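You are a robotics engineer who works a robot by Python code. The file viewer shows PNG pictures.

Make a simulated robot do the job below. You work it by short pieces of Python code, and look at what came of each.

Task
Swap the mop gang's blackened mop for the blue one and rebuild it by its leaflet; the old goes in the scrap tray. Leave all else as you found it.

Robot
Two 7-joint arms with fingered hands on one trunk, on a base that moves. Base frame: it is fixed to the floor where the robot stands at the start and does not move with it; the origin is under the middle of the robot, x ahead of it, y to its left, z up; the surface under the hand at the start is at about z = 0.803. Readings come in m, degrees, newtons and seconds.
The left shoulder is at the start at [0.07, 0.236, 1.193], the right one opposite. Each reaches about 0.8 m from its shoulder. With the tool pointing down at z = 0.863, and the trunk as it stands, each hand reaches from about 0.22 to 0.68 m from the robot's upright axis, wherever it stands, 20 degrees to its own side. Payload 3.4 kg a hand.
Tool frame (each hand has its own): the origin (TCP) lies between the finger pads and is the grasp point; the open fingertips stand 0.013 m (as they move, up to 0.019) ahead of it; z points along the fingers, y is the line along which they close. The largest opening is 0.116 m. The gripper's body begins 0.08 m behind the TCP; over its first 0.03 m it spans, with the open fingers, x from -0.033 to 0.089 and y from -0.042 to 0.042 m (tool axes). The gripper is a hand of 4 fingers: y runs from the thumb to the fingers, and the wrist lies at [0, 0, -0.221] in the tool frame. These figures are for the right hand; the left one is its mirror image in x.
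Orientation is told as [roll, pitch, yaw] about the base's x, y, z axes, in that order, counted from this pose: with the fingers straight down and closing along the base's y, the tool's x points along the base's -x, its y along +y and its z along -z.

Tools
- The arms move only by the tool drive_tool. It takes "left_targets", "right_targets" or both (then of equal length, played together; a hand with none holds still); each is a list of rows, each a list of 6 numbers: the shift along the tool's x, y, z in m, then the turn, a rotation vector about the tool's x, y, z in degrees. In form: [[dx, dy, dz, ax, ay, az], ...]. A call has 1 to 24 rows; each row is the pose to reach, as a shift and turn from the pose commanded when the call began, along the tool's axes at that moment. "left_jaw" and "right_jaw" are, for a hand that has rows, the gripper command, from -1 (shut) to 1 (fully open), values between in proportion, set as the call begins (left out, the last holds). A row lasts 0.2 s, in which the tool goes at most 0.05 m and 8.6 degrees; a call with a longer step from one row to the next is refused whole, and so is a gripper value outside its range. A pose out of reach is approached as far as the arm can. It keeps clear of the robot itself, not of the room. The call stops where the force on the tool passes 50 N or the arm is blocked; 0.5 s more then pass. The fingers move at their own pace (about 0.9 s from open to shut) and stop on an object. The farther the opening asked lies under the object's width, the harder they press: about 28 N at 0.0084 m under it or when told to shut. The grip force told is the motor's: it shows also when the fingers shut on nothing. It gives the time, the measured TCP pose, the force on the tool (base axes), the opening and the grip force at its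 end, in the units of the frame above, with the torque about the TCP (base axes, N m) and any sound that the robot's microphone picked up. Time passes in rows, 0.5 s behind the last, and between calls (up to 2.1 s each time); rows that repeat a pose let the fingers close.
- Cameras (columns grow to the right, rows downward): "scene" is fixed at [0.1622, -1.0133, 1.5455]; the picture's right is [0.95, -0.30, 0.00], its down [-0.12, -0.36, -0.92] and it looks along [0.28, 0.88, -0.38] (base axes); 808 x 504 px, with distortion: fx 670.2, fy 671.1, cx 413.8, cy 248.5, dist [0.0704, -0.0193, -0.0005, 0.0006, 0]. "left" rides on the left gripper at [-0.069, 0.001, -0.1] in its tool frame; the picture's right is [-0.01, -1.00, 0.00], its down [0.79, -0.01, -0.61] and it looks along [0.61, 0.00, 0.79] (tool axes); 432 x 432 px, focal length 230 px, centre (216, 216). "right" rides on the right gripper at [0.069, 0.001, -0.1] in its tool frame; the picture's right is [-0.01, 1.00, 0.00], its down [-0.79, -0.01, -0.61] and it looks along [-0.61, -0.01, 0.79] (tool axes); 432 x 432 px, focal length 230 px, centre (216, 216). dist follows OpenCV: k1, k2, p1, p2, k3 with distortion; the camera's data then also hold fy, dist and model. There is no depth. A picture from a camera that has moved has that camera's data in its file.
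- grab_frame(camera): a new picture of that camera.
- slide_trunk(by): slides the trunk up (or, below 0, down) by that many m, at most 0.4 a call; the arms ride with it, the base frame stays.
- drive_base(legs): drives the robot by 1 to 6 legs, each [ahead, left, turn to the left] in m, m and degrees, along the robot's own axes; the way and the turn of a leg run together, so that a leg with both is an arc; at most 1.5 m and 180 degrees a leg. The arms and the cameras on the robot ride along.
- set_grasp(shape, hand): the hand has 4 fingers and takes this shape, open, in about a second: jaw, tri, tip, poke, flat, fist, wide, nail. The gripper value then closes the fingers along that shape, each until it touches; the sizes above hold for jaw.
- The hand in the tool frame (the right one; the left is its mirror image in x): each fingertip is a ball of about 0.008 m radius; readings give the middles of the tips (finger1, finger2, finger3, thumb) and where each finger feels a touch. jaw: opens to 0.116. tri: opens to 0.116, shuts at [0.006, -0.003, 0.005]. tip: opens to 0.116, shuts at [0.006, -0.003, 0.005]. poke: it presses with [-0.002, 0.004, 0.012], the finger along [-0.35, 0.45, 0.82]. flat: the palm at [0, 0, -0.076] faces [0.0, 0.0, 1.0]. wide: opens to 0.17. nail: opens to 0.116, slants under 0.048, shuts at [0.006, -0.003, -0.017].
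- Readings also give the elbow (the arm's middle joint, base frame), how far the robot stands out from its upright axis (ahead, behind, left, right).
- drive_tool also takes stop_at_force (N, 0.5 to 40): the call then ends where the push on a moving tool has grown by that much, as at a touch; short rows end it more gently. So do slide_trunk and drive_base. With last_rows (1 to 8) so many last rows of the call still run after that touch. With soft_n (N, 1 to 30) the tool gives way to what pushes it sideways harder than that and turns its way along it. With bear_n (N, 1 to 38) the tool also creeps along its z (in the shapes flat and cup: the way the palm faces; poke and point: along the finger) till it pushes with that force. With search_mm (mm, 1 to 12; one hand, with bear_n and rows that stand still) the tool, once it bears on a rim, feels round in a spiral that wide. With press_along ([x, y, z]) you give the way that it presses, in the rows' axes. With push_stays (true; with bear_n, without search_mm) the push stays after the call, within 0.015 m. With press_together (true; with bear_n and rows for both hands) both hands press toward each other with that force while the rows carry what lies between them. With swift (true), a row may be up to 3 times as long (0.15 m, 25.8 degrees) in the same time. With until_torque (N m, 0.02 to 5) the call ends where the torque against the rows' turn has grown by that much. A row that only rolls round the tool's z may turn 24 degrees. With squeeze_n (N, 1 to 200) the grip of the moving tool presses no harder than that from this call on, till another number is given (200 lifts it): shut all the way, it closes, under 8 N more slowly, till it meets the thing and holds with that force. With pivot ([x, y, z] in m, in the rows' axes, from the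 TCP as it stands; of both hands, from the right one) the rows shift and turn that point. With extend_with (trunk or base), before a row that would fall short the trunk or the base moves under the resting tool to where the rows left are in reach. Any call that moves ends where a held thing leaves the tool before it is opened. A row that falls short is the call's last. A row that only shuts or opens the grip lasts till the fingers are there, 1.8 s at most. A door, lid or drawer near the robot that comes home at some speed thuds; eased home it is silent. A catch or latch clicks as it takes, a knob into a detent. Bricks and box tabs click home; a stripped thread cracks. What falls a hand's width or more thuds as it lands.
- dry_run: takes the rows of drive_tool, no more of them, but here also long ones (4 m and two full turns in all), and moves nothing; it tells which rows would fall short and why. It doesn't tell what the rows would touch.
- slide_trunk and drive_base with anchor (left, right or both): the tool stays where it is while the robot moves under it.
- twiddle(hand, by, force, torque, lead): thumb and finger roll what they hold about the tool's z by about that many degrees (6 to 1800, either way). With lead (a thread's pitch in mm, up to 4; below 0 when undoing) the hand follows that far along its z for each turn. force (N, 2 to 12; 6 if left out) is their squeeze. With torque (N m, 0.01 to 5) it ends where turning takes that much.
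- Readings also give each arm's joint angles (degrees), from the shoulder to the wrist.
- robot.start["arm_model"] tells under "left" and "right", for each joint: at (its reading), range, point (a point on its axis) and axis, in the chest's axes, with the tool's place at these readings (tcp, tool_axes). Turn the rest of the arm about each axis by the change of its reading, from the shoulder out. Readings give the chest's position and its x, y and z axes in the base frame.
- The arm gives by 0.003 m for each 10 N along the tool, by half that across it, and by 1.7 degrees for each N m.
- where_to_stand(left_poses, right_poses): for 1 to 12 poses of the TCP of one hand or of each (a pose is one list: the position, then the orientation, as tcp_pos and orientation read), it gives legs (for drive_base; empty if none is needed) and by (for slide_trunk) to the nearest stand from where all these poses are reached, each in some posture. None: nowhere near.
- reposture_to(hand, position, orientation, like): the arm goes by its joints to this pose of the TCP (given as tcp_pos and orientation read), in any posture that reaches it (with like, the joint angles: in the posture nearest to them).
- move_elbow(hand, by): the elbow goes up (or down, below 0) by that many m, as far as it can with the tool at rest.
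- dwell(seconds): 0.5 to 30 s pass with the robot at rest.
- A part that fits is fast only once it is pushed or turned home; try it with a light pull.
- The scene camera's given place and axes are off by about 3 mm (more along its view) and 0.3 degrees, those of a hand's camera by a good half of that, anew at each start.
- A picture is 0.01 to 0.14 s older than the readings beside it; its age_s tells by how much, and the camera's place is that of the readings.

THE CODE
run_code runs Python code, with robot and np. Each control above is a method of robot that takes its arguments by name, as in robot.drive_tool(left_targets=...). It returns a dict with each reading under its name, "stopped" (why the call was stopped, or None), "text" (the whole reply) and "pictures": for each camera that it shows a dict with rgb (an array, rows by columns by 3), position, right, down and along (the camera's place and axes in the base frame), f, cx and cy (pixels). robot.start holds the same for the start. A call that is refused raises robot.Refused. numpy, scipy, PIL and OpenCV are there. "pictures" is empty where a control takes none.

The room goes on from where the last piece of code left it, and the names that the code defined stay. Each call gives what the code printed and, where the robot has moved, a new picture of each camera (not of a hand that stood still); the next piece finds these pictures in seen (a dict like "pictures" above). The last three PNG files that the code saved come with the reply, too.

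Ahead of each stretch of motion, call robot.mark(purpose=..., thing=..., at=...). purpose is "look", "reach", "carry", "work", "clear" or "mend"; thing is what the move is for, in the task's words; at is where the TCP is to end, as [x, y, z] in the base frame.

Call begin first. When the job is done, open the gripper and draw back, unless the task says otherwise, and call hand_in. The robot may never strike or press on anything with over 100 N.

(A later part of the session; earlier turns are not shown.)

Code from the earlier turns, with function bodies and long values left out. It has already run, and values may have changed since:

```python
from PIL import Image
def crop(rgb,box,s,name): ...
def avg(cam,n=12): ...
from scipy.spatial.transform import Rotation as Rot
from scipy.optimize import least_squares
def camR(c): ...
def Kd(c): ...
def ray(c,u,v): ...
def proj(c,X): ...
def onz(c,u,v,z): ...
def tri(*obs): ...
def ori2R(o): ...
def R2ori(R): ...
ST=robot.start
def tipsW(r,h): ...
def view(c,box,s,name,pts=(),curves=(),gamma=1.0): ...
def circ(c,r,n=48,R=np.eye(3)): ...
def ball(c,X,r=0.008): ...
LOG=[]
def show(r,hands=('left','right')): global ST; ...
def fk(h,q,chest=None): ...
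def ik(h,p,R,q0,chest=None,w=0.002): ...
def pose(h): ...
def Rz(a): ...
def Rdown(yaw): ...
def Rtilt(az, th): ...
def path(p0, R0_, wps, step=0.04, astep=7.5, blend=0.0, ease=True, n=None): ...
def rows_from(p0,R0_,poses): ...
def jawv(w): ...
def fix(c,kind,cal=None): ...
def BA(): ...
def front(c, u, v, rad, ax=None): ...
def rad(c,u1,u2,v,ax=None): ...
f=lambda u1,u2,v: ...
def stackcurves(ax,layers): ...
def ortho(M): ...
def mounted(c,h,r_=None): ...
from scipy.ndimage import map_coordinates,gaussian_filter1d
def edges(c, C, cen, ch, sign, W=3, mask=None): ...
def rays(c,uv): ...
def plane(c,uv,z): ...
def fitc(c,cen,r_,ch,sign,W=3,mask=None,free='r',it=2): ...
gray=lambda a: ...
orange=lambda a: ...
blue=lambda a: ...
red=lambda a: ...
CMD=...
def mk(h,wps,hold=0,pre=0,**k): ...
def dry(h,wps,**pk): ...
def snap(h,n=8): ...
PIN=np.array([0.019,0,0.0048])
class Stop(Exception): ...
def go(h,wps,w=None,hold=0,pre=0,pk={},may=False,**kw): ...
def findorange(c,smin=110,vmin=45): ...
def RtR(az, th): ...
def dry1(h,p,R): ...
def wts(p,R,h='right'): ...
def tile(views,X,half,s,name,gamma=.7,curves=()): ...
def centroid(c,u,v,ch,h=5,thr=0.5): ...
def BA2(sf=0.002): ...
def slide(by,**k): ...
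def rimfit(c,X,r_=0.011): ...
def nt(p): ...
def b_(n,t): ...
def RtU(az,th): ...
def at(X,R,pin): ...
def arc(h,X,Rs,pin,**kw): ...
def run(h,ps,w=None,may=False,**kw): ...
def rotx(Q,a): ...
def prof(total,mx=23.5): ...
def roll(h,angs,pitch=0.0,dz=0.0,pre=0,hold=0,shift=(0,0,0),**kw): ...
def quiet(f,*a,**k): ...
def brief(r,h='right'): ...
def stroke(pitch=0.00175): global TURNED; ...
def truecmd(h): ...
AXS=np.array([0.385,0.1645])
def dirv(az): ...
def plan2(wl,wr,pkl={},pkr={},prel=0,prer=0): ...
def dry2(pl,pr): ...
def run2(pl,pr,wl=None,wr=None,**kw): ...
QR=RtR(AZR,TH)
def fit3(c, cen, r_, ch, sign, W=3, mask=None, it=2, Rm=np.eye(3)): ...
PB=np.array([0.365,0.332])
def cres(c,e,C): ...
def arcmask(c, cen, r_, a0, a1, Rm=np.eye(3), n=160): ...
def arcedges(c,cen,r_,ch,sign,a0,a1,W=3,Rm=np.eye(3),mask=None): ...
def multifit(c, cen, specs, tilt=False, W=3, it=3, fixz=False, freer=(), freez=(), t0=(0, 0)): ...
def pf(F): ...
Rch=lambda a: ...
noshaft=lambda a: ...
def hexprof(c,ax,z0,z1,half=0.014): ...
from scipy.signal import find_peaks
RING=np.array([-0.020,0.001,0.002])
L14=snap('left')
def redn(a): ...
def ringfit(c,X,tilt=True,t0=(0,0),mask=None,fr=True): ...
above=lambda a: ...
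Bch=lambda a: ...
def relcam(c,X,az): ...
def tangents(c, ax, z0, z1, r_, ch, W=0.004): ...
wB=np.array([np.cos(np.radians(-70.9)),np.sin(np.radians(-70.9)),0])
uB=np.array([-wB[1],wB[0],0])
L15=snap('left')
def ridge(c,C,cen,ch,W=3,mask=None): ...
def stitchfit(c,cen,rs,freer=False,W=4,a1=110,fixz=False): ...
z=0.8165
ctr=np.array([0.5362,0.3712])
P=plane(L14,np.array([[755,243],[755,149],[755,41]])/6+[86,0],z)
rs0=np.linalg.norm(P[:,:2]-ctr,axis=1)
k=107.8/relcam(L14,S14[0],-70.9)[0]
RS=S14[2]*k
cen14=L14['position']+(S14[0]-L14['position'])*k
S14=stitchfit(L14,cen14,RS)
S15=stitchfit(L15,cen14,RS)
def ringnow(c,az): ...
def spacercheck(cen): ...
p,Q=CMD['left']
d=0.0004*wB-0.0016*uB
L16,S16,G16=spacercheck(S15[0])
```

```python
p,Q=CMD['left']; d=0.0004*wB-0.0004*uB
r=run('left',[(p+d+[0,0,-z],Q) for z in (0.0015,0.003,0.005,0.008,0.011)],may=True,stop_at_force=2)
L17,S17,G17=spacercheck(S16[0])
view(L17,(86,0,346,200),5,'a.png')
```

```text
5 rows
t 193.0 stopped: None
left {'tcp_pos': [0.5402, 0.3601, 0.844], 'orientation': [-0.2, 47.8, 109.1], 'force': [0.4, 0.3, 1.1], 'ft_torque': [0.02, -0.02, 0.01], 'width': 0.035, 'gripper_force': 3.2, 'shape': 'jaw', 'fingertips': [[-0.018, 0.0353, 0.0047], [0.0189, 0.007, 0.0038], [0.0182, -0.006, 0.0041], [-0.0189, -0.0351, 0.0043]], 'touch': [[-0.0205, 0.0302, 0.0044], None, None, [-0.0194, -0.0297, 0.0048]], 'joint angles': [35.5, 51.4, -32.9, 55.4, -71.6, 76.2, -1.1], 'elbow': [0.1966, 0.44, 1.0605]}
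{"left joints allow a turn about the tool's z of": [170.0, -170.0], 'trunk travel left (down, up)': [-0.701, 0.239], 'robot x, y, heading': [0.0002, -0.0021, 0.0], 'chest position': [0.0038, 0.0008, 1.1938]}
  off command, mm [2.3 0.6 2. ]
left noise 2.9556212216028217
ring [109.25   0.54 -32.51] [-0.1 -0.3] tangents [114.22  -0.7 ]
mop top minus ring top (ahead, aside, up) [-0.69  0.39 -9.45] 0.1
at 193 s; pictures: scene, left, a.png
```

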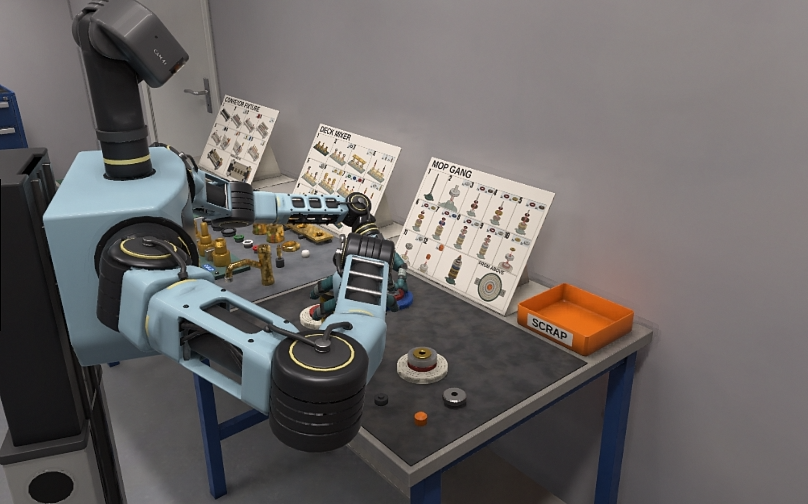

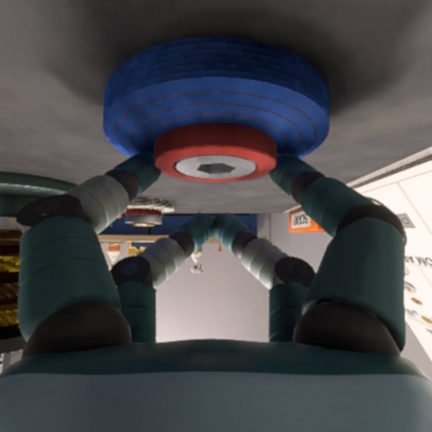

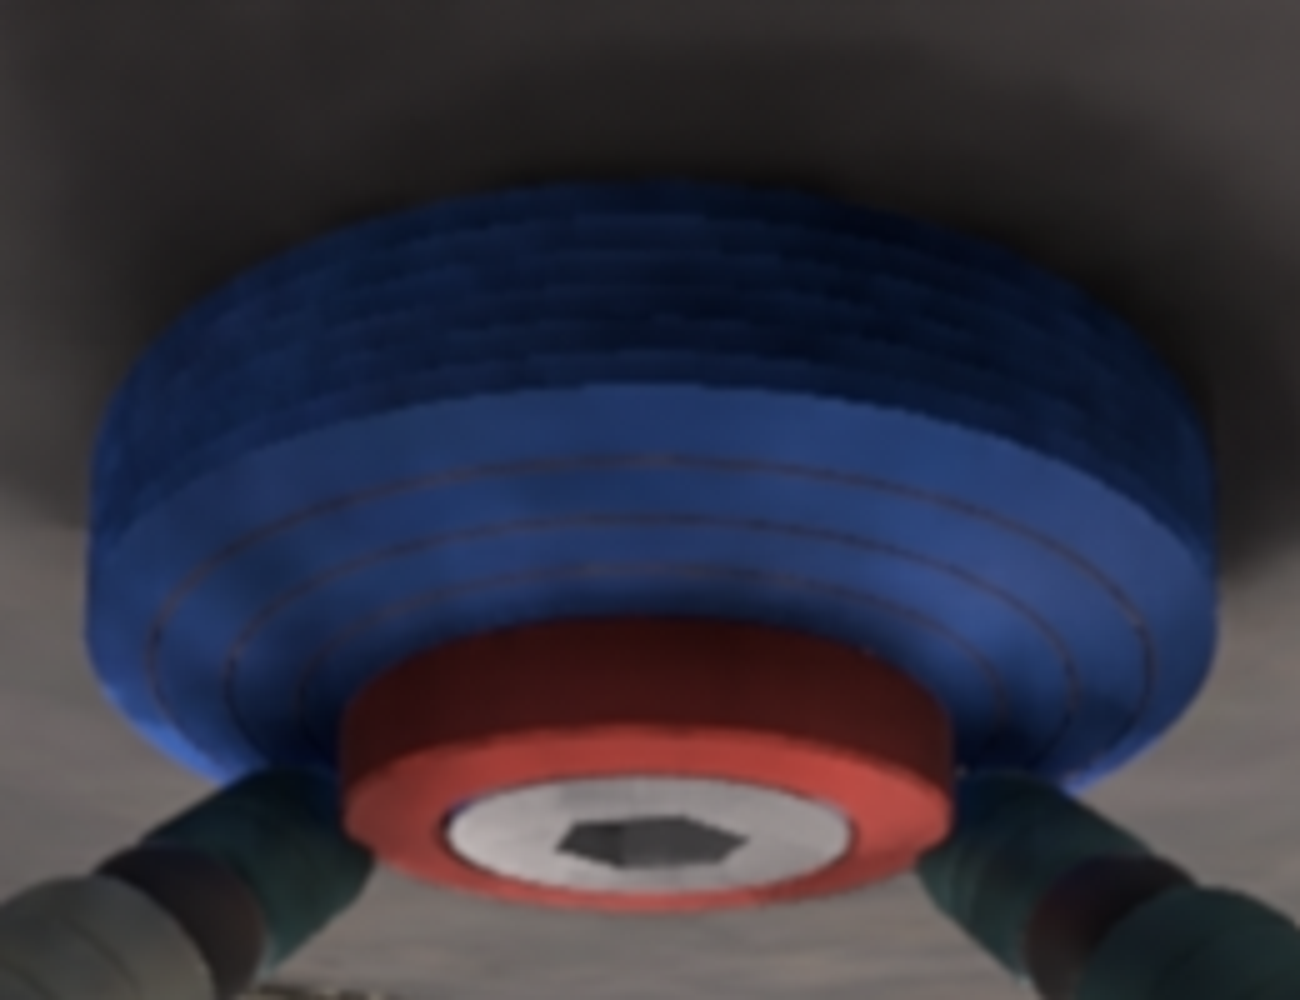

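```python
for i,r in enumerate(LOG[-34:]):
    if 'left_tcp_pos' in r and r['clock']<181:
        T=tipsW(r,'left'); print(r['clock'],r['left_tcp_pos'],r['left_orientation'],'F',r['left_force'],'w',r['left_width'],r['left_gripper_force'],'pin',((T[0]+T[3])/2).round(4),'y',r['left_fingertips'][0][1],r['left_fingertips'][3][1],r.get('left_touch'),r['stopped'])
print(S17[0], PB)
```

```text
106.6 [0.3318, 0.3958, 1.2454] [0.0, 0.1, 0.2] F [0.5, 0.7, 0.4] w 0.116 0.1 pin [0.3511 0.396  1.2406] y 0.0667 -0.0665 None None
110.9 [0.3322, 0.3956, 1.2455] [0.0, 0.1, 0.2] F [0.0, 0.3, 0.0] w 0.116 0.0 pin [0.3515 0.3958 1.2407] y 0.0667 -0.0665 None None
115.7 [0.3318, 0.3957, 1.2455] [0.0, 0.1, 0.2] F [0.9, -0.6, 0.4] w 0.116 0.2 pin [0.3511 0.3959 1.2407] y 0.0667 -0.0665 None None
120.2 [0.332, 0.3956, 1.2455] [0.0, 0.1, 0.2] F [0.4, -0.6, 0.0] w 0.116 0.1 pin [0.3513 0.3958 1.2407] y 0.0667 -0.0665 None None
124.7 [0.3318, 0.3959, 1.2454] [0.0, 0.1, 0.2] F [-0.6, -0.1, -1.0] w 0.116 0.0 pin [0.3511 0.3961 1.2406] y 0.0667 -0.0665 None None
129.2 [0.3314, 0.3956, 1.2456] [0.0, 0.0, 0.2] F [-0.8, -0.4, -1.0] w 0.116 0.0 pin [0.3507 0.3958 1.2408] y 0.0667 -0.0665 None None
130.8 [0.3318, 0.3959, 1.2454] [0.0, 0.1, 0.2] F [-0.6, -0.1, -0.2] w 0.116 0.2 pin [0.3511 0.3961 1.2406] y 0.0667 -0.0665 None None
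134.3 [0.3319, 0.3957, 1.2455] [0.0, 0.1, 0.2] F [-0.4, -0.7, 0.0] w 0.116 0.0 pin [0.3512 0.3959 1.2407] y 0.0667 -0.0665 None None
135.8 [0.3321, 0.3956, 1.2454] [0.0, 0.1, 0.2] F [0.1, 0.0, -0.3] w 0.116 0.1 pin [0.3514 0.3958 1.2406] y 0.0667 -0.0665 None stopped in row 5 (right hand): the force on the tool changed by as much as was asked; the commanded pose now lies on the row's line, as far along as the tool got
140.3 [0.3316, 0.3957, 1.2455] [0.0, 0.1, 0.2] F [-0.7, 0.0, 0.3] w 0.116 0.0 pin [0.3509 0.3959 1.2407] y 0.0667 -0.0665 None None
141.8 [0.3317, 0.3957, 1.2455] [0.0, 0.1, 0.2] F [-0.4, 0.5, 0.4] w 0.116 0.1 pin [0.351  0.3959 1.2407] y 0.0667 -0.0665 None None
143.4 [0.3318, 0.3957, 1.2455] [0.0, 0.1, 0.2] F [-0.5, 0.7, 0.4] w 0.116 0.0 pin [0.3511 0.3959 1.2407] y 0.0667 -0.0665 None None
147.7 [0.3319, 0.3958, 1.2454] [0.0, 0.1, 0.2] F [0.4, 0.5, 0.7] w 0.116 0.1 pin [0.3512 0.396  1.2406] y 0.0667 -0.0665 None None
150.9 [0.3319, 0.3957, 1.2455] [0.0, 0.1, 0.2] F [-0.1, -1.1, 0.3] w 0.116 0.1 pin [0.3512 0.3959 1.2407] y 0.0667 -0.0665 None None
152.7 [0.3319, 0.3955, 1.2455] [0.0, 0.1, 0.2] F [-0.2, -0.2, 1.4] w 0.116 0.1 pin [0.3512 0.3957 1.2407] y 0.0667 -0.0665 None stopped in row 6 (right hand): the force on the tool changed by as much as was asked; the commanded pose now lies on the row's line, as far along as the tool got
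159.1 [0.3754, 0.2284, 1.0196] [0.4, 48.2, 100.2] F [-0.5, 0.7, -1.2] w 0.116 0.0 pin [0.3736 0.2375 1.002 ] y 0.0667 -0.0665 None None
161.5 [0.3869, 0.1563, 1.0] [0.4, 47.9, 100.2] F [-0.1, 0.2, 0.1] w 0.116 0.0 pin [0.3851 0.1655 0.9825] y 0.0667 -0.0665 None None
162.7 [0.3875, 0.1552, 0.9979] [0.3, 48.1, 100.4] F [0.7, 0.1, -0.2] w 0.073 7.0 pin [0.3856 0.1642 0.9807] y 0.0544 -0.054 [[-0.0181, 0.0508, 0.0009], None, None, [-0.0179, -0.0493, 0.0055]] None
166.0 [0.3864, 0.1542, 1.0644] [0.4, 48.0, 100.2] F [0.1, 0.2, -0.1] w 0.0867 5.2 pin [0.384  0.1629 1.0474] y 0.0544 -0.0529 [[-0.0185, 0.0513, 0.0011], None, None, [-0.0175, -0.048, 0.0046]] None
169.8 [0.3678, 0.3234, 0.8429] [0.4, 48.3, 100.2] F [-0.1, -0.3, -1.2] w 0.0757 9.0 pin [0.365  0.3325 0.8257] y 0.0541 -0.0518 [[-0.0191, 0.0515, 0.0011], None, None, [-0.0184, -0.0479, 0.0044]] None
171.7 [0.3672, 0.3242, 0.8279] [0.1, 48.2, 99.9] F [0.0, -1.2, 1.1] w 0.0845 3.8 pin [0.3643 0.3332 0.8118] y 0.0556 -0.053 [[-0.0179, 0.0519, 0.0008], None, None, [-0.0193, -0.0498, 0.0064]] stopped in row 6 (left hand): the force on the tool changed by as much as was asked; the commanded pose now lies on the row's line, as far along as the tool got
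174.9 [0.376, 0.1999, 1.0019] [0.4, 48.1, 100.2] F [0.2, -1.1, 0.2] w 0.1155 0.2 pin [0.3742 0.2086 0.9851] y 0.066 -0.0656 None None
176.2 [0.3861, 0.1559, 0.9977] [0.4, 48.1, 100.2] F [0.3, 0.0, 0.0] w 0.0592 0.0 pin [0.3854 0.1643 0.9806] y 0.0375 -0.0392 None None
177.9 [0.386, 0.1566, 0.9912] [0.4, 48.1, 100.2] F [0.2, 0.2, -0.5] w 0.0679 0.1 pin [0.3843 0.1654 0.9743] y 0.042 -0.0419 None stopped in row 6 (left hand): the force on the tool changed by as much as was asked; the commanded pose now lies on the row's line, as far along as the tool got
179.0 [0.3849, 0.1555, 0.9914] [0.4, 48.1, 100.2] F [-0.6, -0.3, -0.5] w 0.0682 0.0 pin [0.3832 0.1643 0.9745] y 0.042 -0.0419 None stopped in row 3 (left hand): the force on the tool changed by as much as was asked; the commanded pose now lies on the row's line, as far along as the tool got
180.4 [0.3867, 0.153, 0.9905] [0.3, 48.1, 100.2] F [-0.7, -1.1, 5.2] w 0.0486 0.1 pin [0.3848 0.1621 0.9739] y 0.036 -0.0355 [[-0.0216, 0.0373, 0.0124], None, None, [-0.0219, -0.0371, 0.0105]] None
180.9 [0.3867, 0.153, 0.9905] [0.3, 48.1, 100.2] F [-0.5, 0.3, 5.1] w 0.0428 0.1 pin [0.3848 0.1621 0.9739] y 0.036 -0.0355 [[-0.0214, 0.0371, 0.012], None, None, [-0.0218, -0.0366, 0.0106]] None
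[0.5361 0.3712 0.8181] [0.365 0.332]
at 193 s; pictures: none, as the robot has not moved
```

```python
R12=snap('right')
X,D=tangents(R12,AXS,0.955,0.962,0.0503,gray); print('black by right cam',X.round(4),D)
X2,D=tangents(R12,AXS,0.932,0.939,0.0503,orange); print('yellow by right cam',X2.round(4),D)
p,Q=CMD['left']
pl=[(p+[0,0,0.001],Q)]*4+[(p+[0,0,z],Q) for z in (-0.005,-0.011,-0.0143)]
pe,_=at([0.385,0.1645,0.9595],QR,PIN)
pr=path(*CMD['right'],[(pe-0.07*dirv(85)+[0,0,0.004],QR),(pe,QR)],step=0.03,blend=0.5,n=7)
print(CMD['right'][0],pe,dirv(85)); print(dry2(pl,pr)[:300])
```

```text
right noise 3.1468699364782395
black by right cam [0.3869 0.1708] 0.2959932626215676
yellow by right cam [0.3868 0.1692] 0.2943470473067217
[ 0.3701 -0.0057  1.0173] [0.3858 0.1736 0.9768] [0.0872 0.9962 0.    ]
every row is in reach
left fingertips at the last pose, as now bent (base frame): [[0.504, 0.357, 0.811], [0.539, 0.343, 0.839], [0.551, 0.347, 0.839], [0.571, 0.38, 0.811]]
right fingertips at the last pose, as now bent (base frame): [[0.318, 0.169, 0.959], [0.32, 0.194, 0.987], [0.451, 0.183, 0.98
at 193 s; pictures: scene
```

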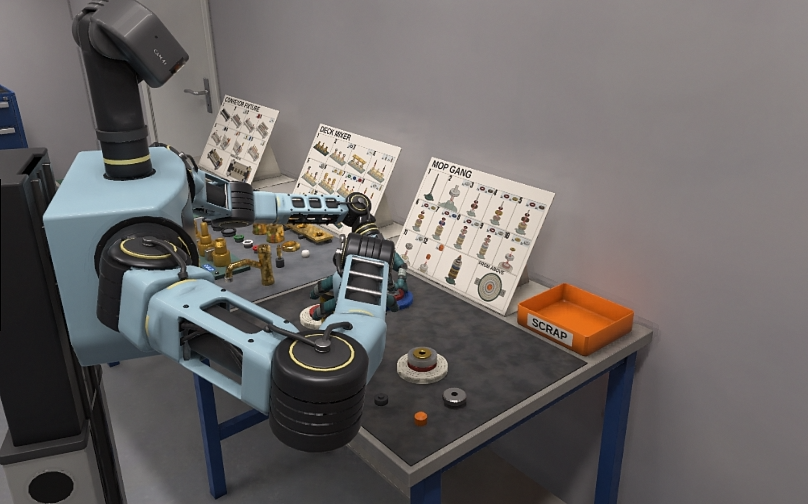

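```python
robot.mark(purpose='reach',thing='blackened mop (right hand) and blue mop (left hand)',at=list(map(float,pe)))
r=run2(pl,pr,wl=0.116)
L18=snap('left'); R18=snap('right')
print(tipsW(ST,'left').round(4)); print(tipsW(ST,'right').round(4))
a=view(L18,(66,20,366,260),3,None); b=view(R18,(66,20,366,260),3,None,gamma=0.7)
Image.fromarray(np.hstack([a,b])).save('a.png')
```

```text
t 194.9 stopped: None
left {'tcp_pos': [0.5408, 0.3596, 0.8281], 'orientation': [-0.1, 47.9, 109.2], 'force': [0.1, 0.1, -0.6], 'ft_torque': [-0.02, 0.01, -0.02], 'width': 0.1154, 'gripper_force': 0.1, 'shape': 'jaw', 'fingertips': [[-0.0187, 0.067, 0.0058], [0.0192, 0.0667, 0.0055], [0.0189, -0.0663, 0.0049], [-0.0191, -0.0657, 0.0039]], 'joint angles': [35.6, 49.8, -33.4, 52.7, -72.0, 75.7, -3.3], 'elbow': [0.1997, 0.4345, 1.058]}
right {'tcp_pos': [0.3835, 0.172, 0.9772], 'orientation': [-0.2, -48.1, 85.4], 'force': [0.0, 0.5, 0.1], 'ft_torque': [0.01, 0.03, -0.02], 'width': 0.1156, 'gripper_force': 0.2, 'shape': 'tip', 'fingertips': [[0.0187, 0.0659, 0.0051], [-0.0195, 0.0657, 0.0049], [-0.0188, -0.066, 0.0054], [0.0189, -0.0663, 0.0049]], 'joint angles': [75.2, 18.9, -88.3, 107.6, -107.8, 43.1, 94.4], 'elbow': [0.3259, -0.2955, 1.1269]}
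{"left joints allow a turn about the tool's z of": [170.0, -180.0], "right joints allow a turn about the tool's z of": [110.0, -270.0], 'trunk travel left (down, up)': [-0.701, 0.239], 'robot x, y, heading': [0.0002, -0.0021, 0.0], 'chest position': [0.0045, 0.0021, 1.1941]}
left off [2.9 0.1 0.4]
right off [-2.3 -1.6  0.4]
left noise 4.165138883764724
right noise 2.202899528559464
[[0.4749 0.3453 0.8103]
 [0.4834 0.3216 0.8386]
 [0.6088 0.3661 0.8389]
 [0.5996 0.3906 0.8114]]
[[0.3171 0.1688 0.9597]
 [0.3194 0.1941 0.9883]
 [0.4506 0.1831 0.9877]
 [0.4489 0.1576 0.96  ]]
at 195 s; pictures: scene, right, left, a.png
```

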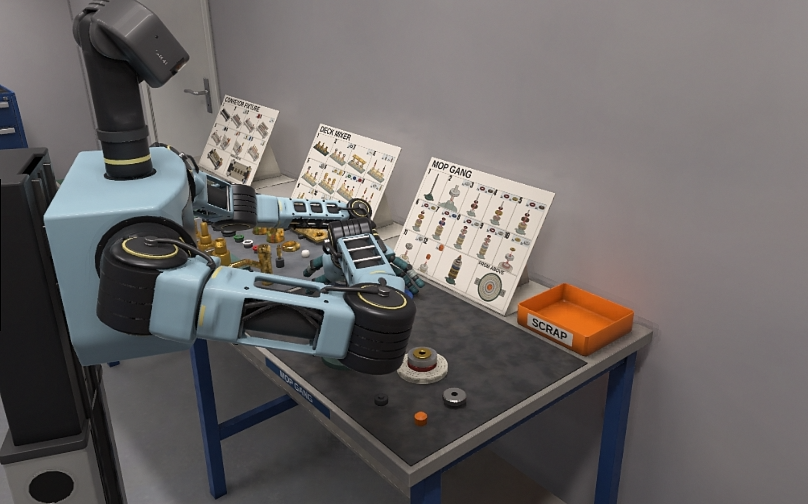

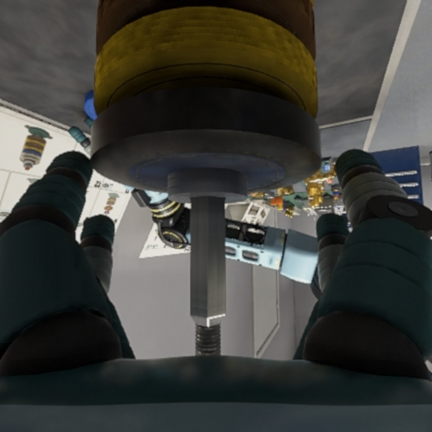

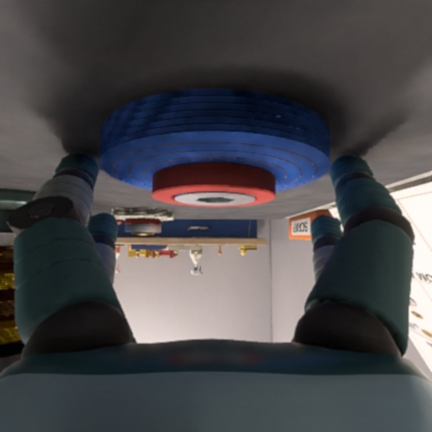

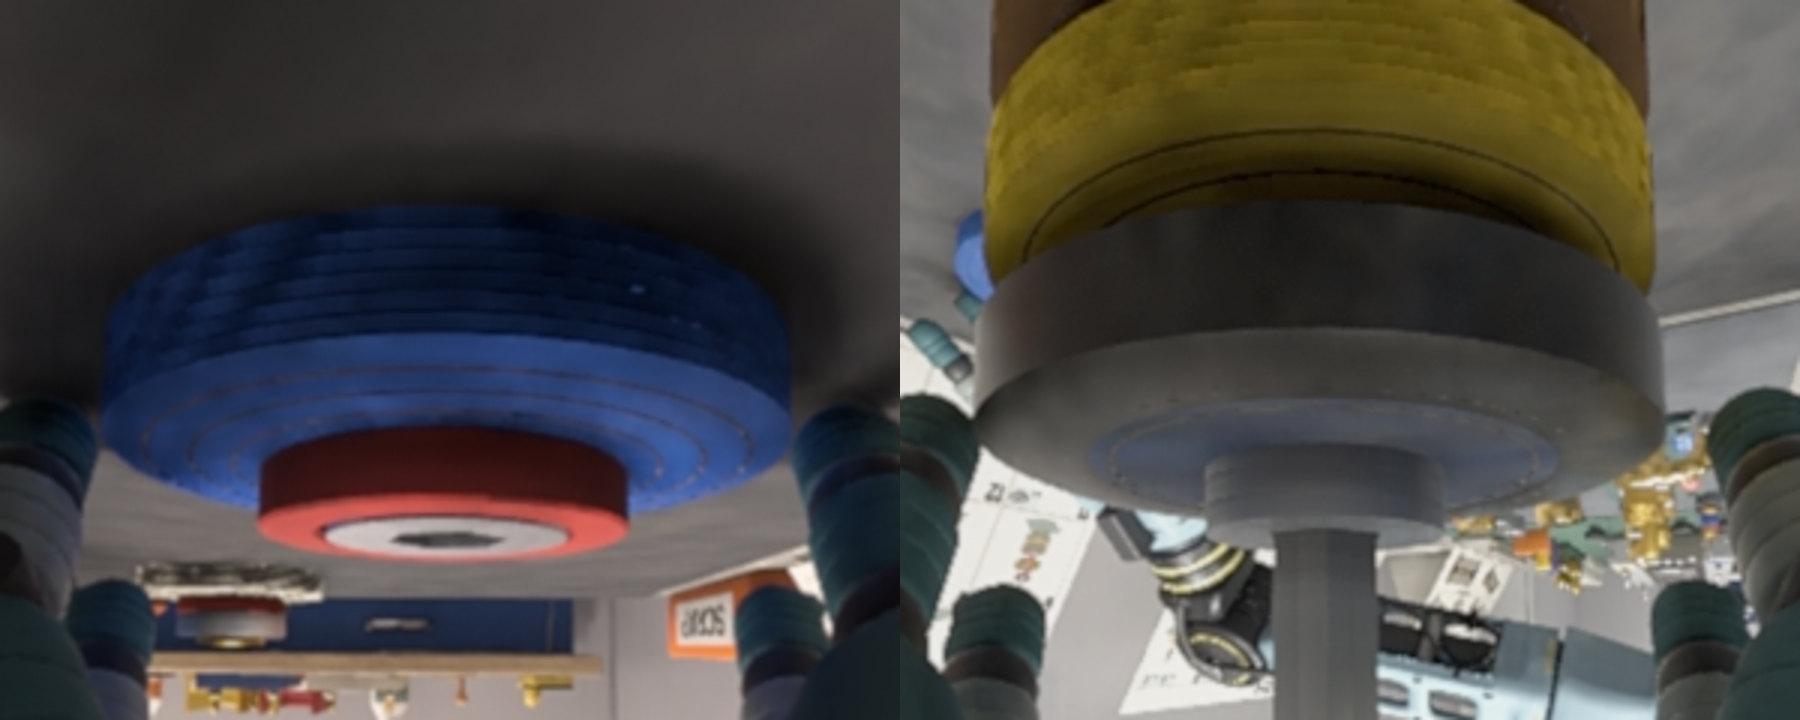

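```python
RM=0.0495
def mopfit(c,X,ch=gray,th=0.0135,bottom=None):
    sp=[[RM,0,ch,-1,0,62,None]]
    if bottom is not None: sp.append([RM,-th,bottom[0],bottom[1],0,55,None])
    return multifit(c,X,sp,W=5,freez=(1,) if bottom else ())
def pinof(h):
    T=tipsW(ST,h); return (T[0]+T[3])/2
Fb=mopfit(R18,[0.387,0.1645,0.9655],bottom=(orange,1)); pf(Fb)
X,D=tangents(R18,Fb['cen'][:2],Fb['cen'][2]-0.009,Fb['cen'][2]-0.002,RM,gray,0.003); print('tangents',X.round(4))
X,D=tangents(R18,Fb['cen'][:2],Fb['cen'][2]-0.034,Fb['cen'][2]-0.027,RM,orange,0.003); print('tangents yellow',X.round(4))
print('right pin',pinof('right').round(4))
Fl=mopfit(L18,[0.537,0.370,0.8175],ch=Bch,bottom=(blue,-1)); pf(Fl)
X,D=tangents(L18,Fl['cen'][:2],Fl['cen'][2]-0.009,Fl['cen'][2]-0.002,RM,blue,0.003); print('tangents',X.round(4))
print('left pin',pinof('left').round(4))
s,Pm,w,u,D=hexprof(R18,Fb['cen'][:2],0.98,1.01); m=Pm.mean(0); g=gaussian_filter1d(m,4,order=1); pk=find_peaks(abs(g),height=0.08,distance=10)[0]; print(D.round(4),np.degrees(np.arctan2(w[1],w[0])).round(2),(s[pk]*1e3).round(2),g[pk].round(2))
a=view(L18,(86,60,346,230),3,None,curves=Fl['curves']); b=view(R18,(76,60,336,230),3,None,gamma=0.7,curves=Fb['curves'])
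Image.fromarray(np.hstack([a,b])).save('a.png')
```

```text
{'cen': array([0.3856, 0.1634, 0.9643]), 'tilt': array([0., 0.]), 'r': array([0.0495, 0.0495]), 'dz': array([ 0.    , -0.0118]), 'n': [31, 33], 'med': 0.14}
tangents [0.3855 0.1641]
tangents yellow [0.3859 0.1647]
right pin [0.383  0.1632 0.9599]
{'cen': array([0.536 , 0.3707, 0.8165]), 'tilt': array([0., 0.]), 'r': array([0.0495, 0.0495]), 'dz': array([ 0.    , -0.0119]), 'n': [55, 49], 'med': 0.12}
tangents [0.5362 0.3706]
left pin [0.5372 0.368  0.8108]
0.1082 82.93 [-12.1   -9.25  -8.1   -6.    -5.35  -4.2   -3.15  -2.25  -1.6    0.25
   4.05   8.05  10.75  12.8   13.65] [-0.36  0.79 -2.3  -0.09 -0.09  0.3  -0.09 -0.08 -0.08 -0.31 -0.12  2.2
  0.29  0.44 -0.17]
at 195 s; pictures: a.png
```

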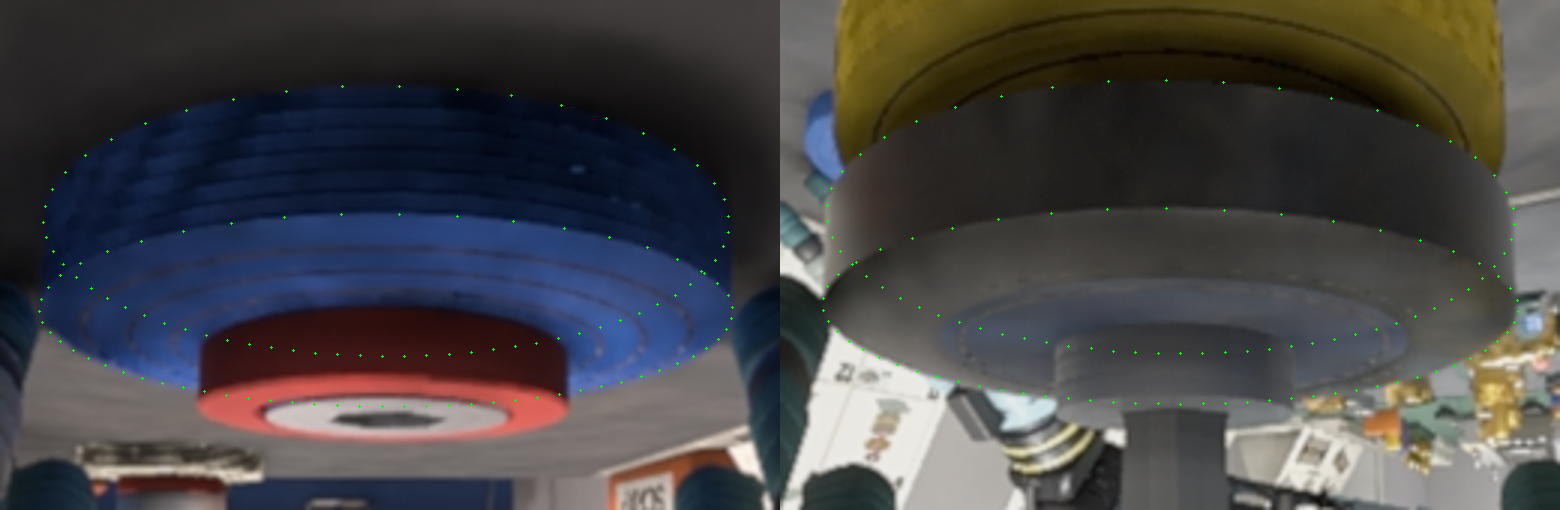

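```python
p,Q=CMD['left']; pl=[(p+[-0.001,0.0025,0.0005],Q)]*5
p,Q=CMD['right']; pr=[(p+[0.0027,0.0008,-0.0012],Q)]*5
r=run2(pl,pr,wl=0,wr=0,squeeze_n=8)
print(pinof('left').round(4),pinof('right').round(4))
L19=snap('left'); R19=snap('right')
a=view(L19,(66,20,366,260),3,None); b=view(R19,(66,20,366,260),3,None,gamma=0.7)
Image.fromarray(np.hstack([a,b])).save('a.png')
```

```text
t 196.5 stopped: None
left {'tcp_pos': [0.5386, 0.3635, 0.8304], 'orientation': [-0.1, 47.8, 109.1], 'force': [1.0, 0.2, -0.2], 'mean force': [0.2, 0.03, -0.15], 'ft_torque': [-0.01, 0.02, -0.01], 'width': 0.0931, 'gripper_force': 0.0, 'shape': 'jaw', 'fingertips': [[-0.0195, 0.058, 0.0048], [0.0187, 0.0479, 0.0045], [0.0189, -0.0449, 0.0054], [-0.0194, -0.0575, 0.005]], 'joint angles': [35.5, 50.2, -33.2, 52.7, -71.8, 76.0, -3.5], 'elbow': [0.1989, 0.436, 1.0577]}
right {'tcp_pos': [0.3865, 0.1725, 0.9772], 'orientation': [-0.1, -48.2, 85.4], 'force': [0.4, 1.3, -0.3], 'mean force': [0.41, -0.04, -0.23], 'ft_torque': [-0.02, 0.0, 0.0], 'width': 0.0914, 'gripper_force': 0.0, 'shape': 'tip', 'fingertips': [[0.0191, 0.0576, 0.0052], [-0.0195, 0.0486, 0.0053], [-0.0195, -0.0468, 0.0048], [0.0184, -0.0559, 0.0048]], 'joint angles': [75.1, 18.5, -88.3, 106.6, -107.6, 42.9, 93.7], 'elbow': [0.3307, -0.2967, 1.126]}
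{"left joints allow a turn about the tool's z of": [170.0, -180.0], "right joints allow a turn about the tool's z of": [110.0, -270.0], 'trunk travel left (down, up)': [-0.701, 0.239], 'robot x, y, heading': [0.0002, -0.0021, 0.0], 'chest position': [0.0046, 0.002, 1.1941]}
left off [1.7 1.5 2.2]
right off [-2.  -1.9  1.6]
[0.5353 0.3723 0.8127] [0.385  0.1638 0.9599]
left noise 7.6845089427092645
right noise 1.623474487585242
at 199 s; pictures: scene, right, left, a.png
```

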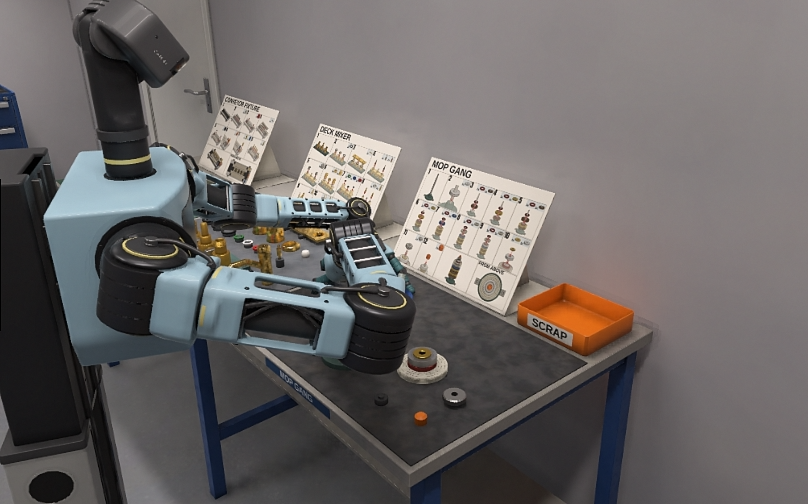

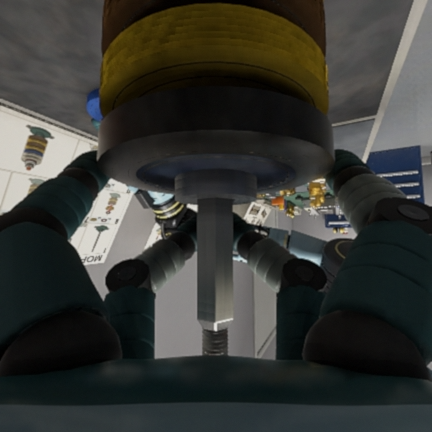

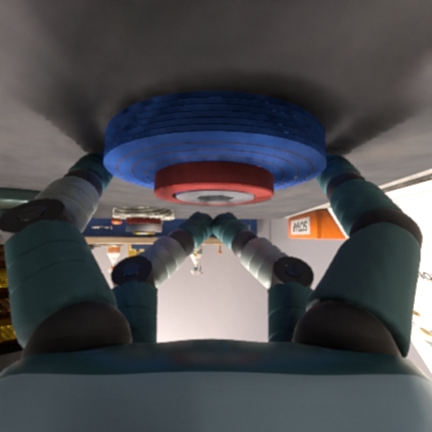

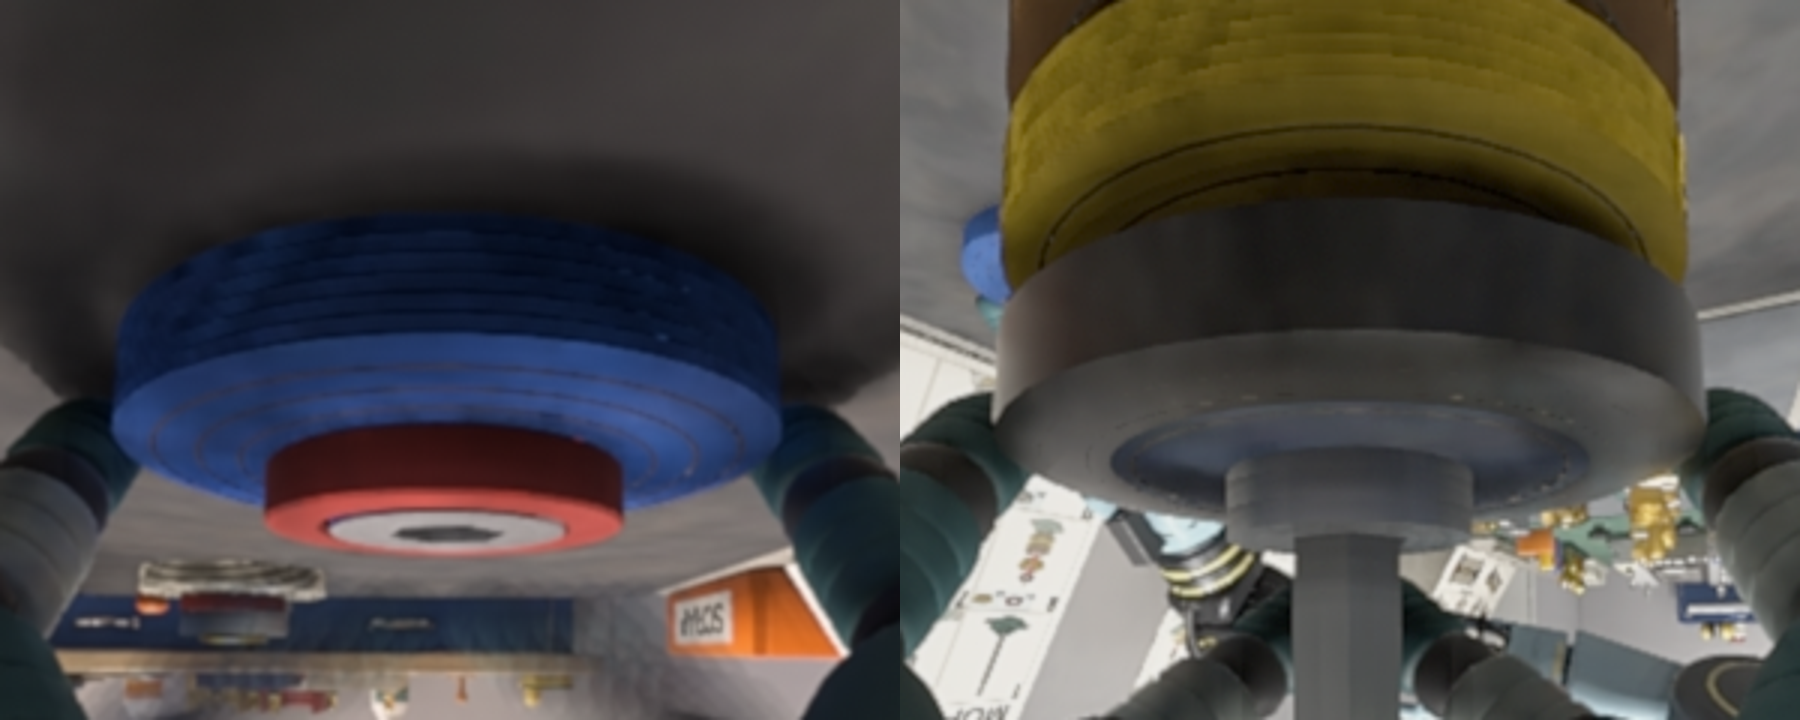

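```python
robot.mark(purpose='carry',thing='blackened mop off the spindle; blue mop to the spindle',at=[0.386,0.173,1.10])
zs=(0.004,0.012,0.024,0.038,0.052,0.066,0.078)
p,Q=CMD['left']; pl=[(p+[0,0,z],Q) for z in zs]
p,Q=CMD['right']; pr=[(p+[0,0,z],Q) for z in zs]
try: r=run2(pl,pr,stop_at_force=7)
except Stop as e: print('STOP',e)
print(pinof('left').round(4),pinof('right').round(4))
L20=snap('left'); R20=snap('right')
a=view(L20,(66,20,366,260),3,None); b=view(R20,(66,20,366,260),3,None,gamma=0.7)
Image.fromarray(np.hstack([a,b])).save('a.png')
```

```text
t 203.2 stopped: None
left {'tcp_pos': [0.5392, 0.3639, 0.9081], 'orientation': [-0.1, 47.8, 109.1], 'force': [-0.4, 1.0, -2.1], 'ft_torque': [0.0, -0.01, 0.02], 'width': 0.0617, 'gripper_force': 8.3, 'shape': 'jaw', 'fingertips': [[-0.0196, 0.0544, 0.0056], [0.02, 0.0064, 0.0055], [0.0191, -0.005, 0.0049], [-0.0194, -0.0544, 0.0053]], 'touch': [[-0.0172, 0.0509, 0.0041], None, None, [-0.0181, -0.0481, 0.0055]], 'joint angles': [36.5, 57.9, -31.3, 65.3, -69.6, 78.5, 7.2], 'elbow': [0.1876, 0.4599, 1.0832]}
right {'tcp_pos': [0.3869, 0.173, 1.0552], 'orientation': [-0.1, -48.2, 85.4], 'force': [-0.3, 0.0, -0.8], 'ft_torque': [0.04, 0.01, 0.01], 'width': 0.0594, 'gripper_force': 8.4, 'shape': 'tip', 'fingertips': [[0.0187, 0.0564, 0.0054], [-0.0191, 0.0062, 0.0039], [-0.0191, -0.0044, 0.0042], [0.0201, -0.0535, 0.0053]], 'touch': [[0.0172, 0.0493, 0.0026], None, None, [0.0191, -0.0499, 0.0039]], 'joint angles': [82.4, 18.1, -81.7, 108.5, -99.5, 49.7, 95.5], 'elbow': [0.3391, -0.2922, 1.1644]}
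{"left joints allow a turn about the tool's z of": [180.0, -170.0], "right joints allow a turn about the tool's z of": [80.0, -260.0], 'trunk travel left (down, up)': [-0.701, 0.239], 'robot x, y, heading': [0.0002, -0.0021, 0.0], 'chest position': [0.0028, 0.0023, 1.1972]}
left off [2.3 1.9 1.9]
right off [-1.6 -1.4  1.6]
[0.5362 0.3725 0.89  ] [0.3847 0.1642 1.0372]
left noise 2.947546787247358
right noise 4.882651126248114
at 203 s; pictures: scene, right, left, a.png
```

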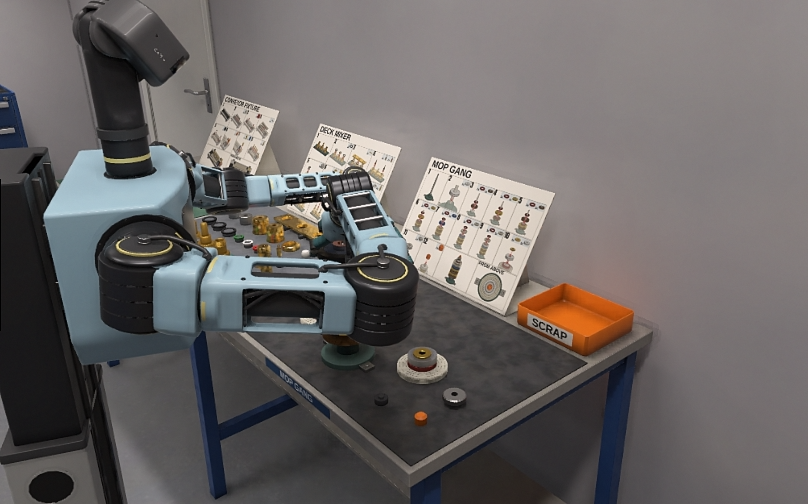

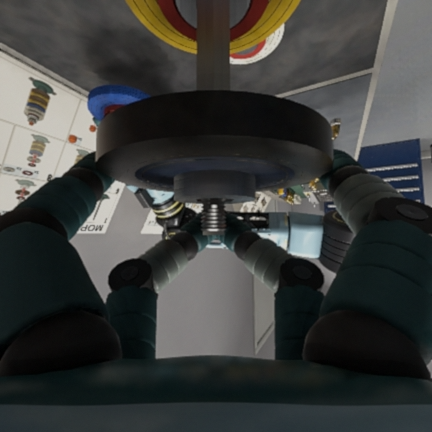

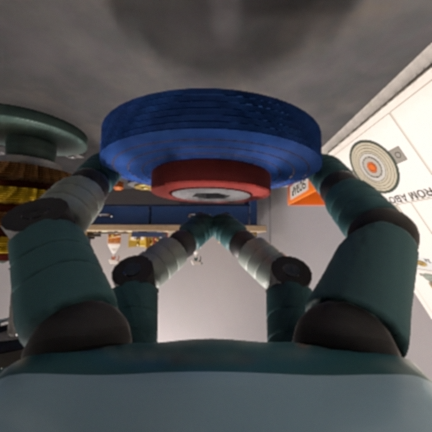

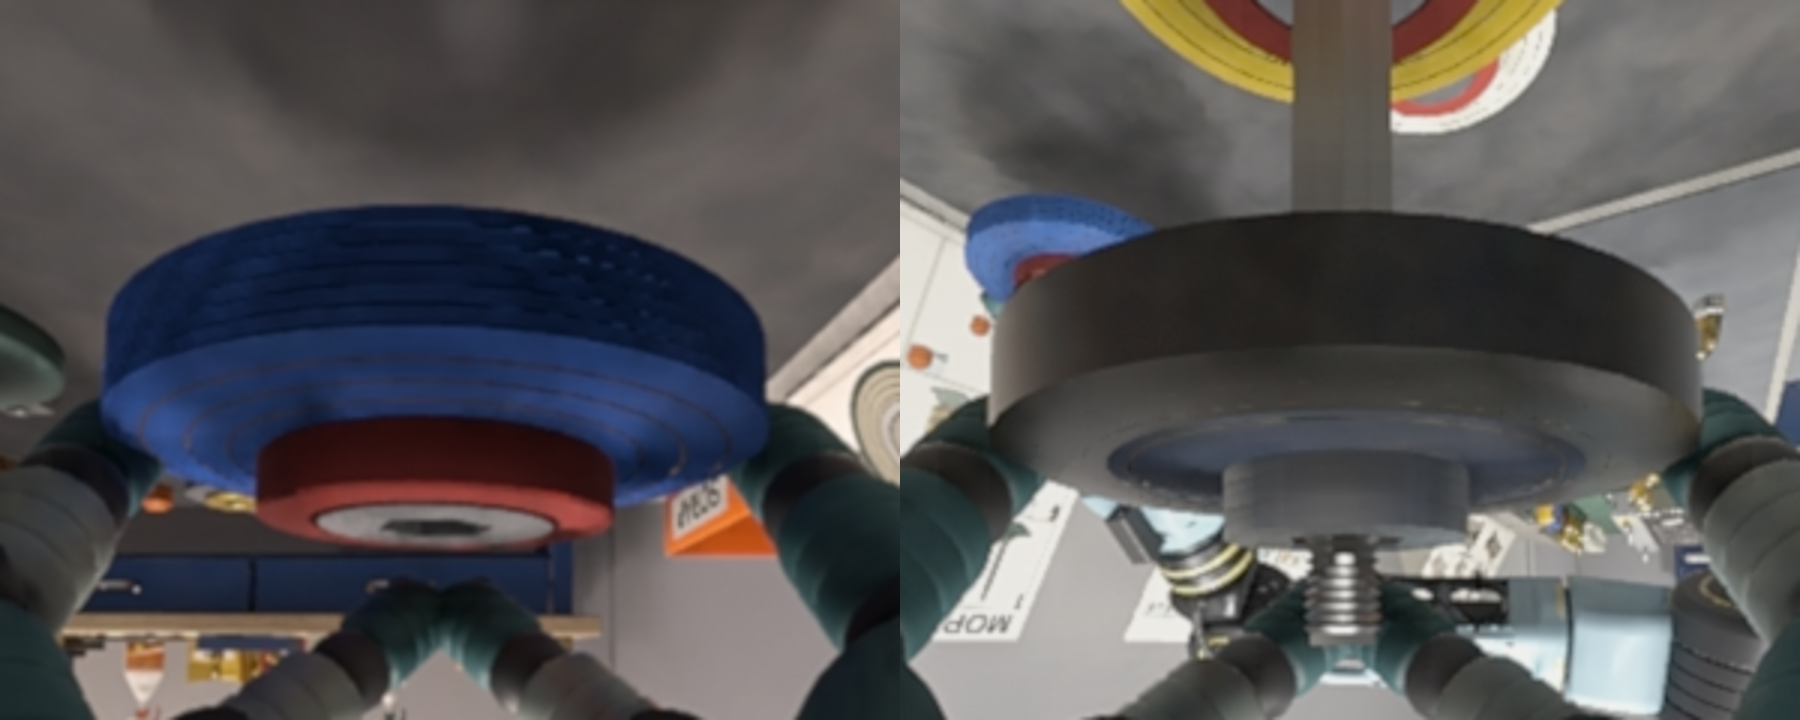

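```python
S1=fix(avg('scene'),'scene')
view(S1,(500,270,660,370),9,'a.png')
view(L20,(270,160,340,220),12,'b.png'); view(L19,(270,190,350,260),12,'c.png')
```

```text
scene noise 0.7160376670683889
at 203 s; pictures: a.png, b.png, c.png
```

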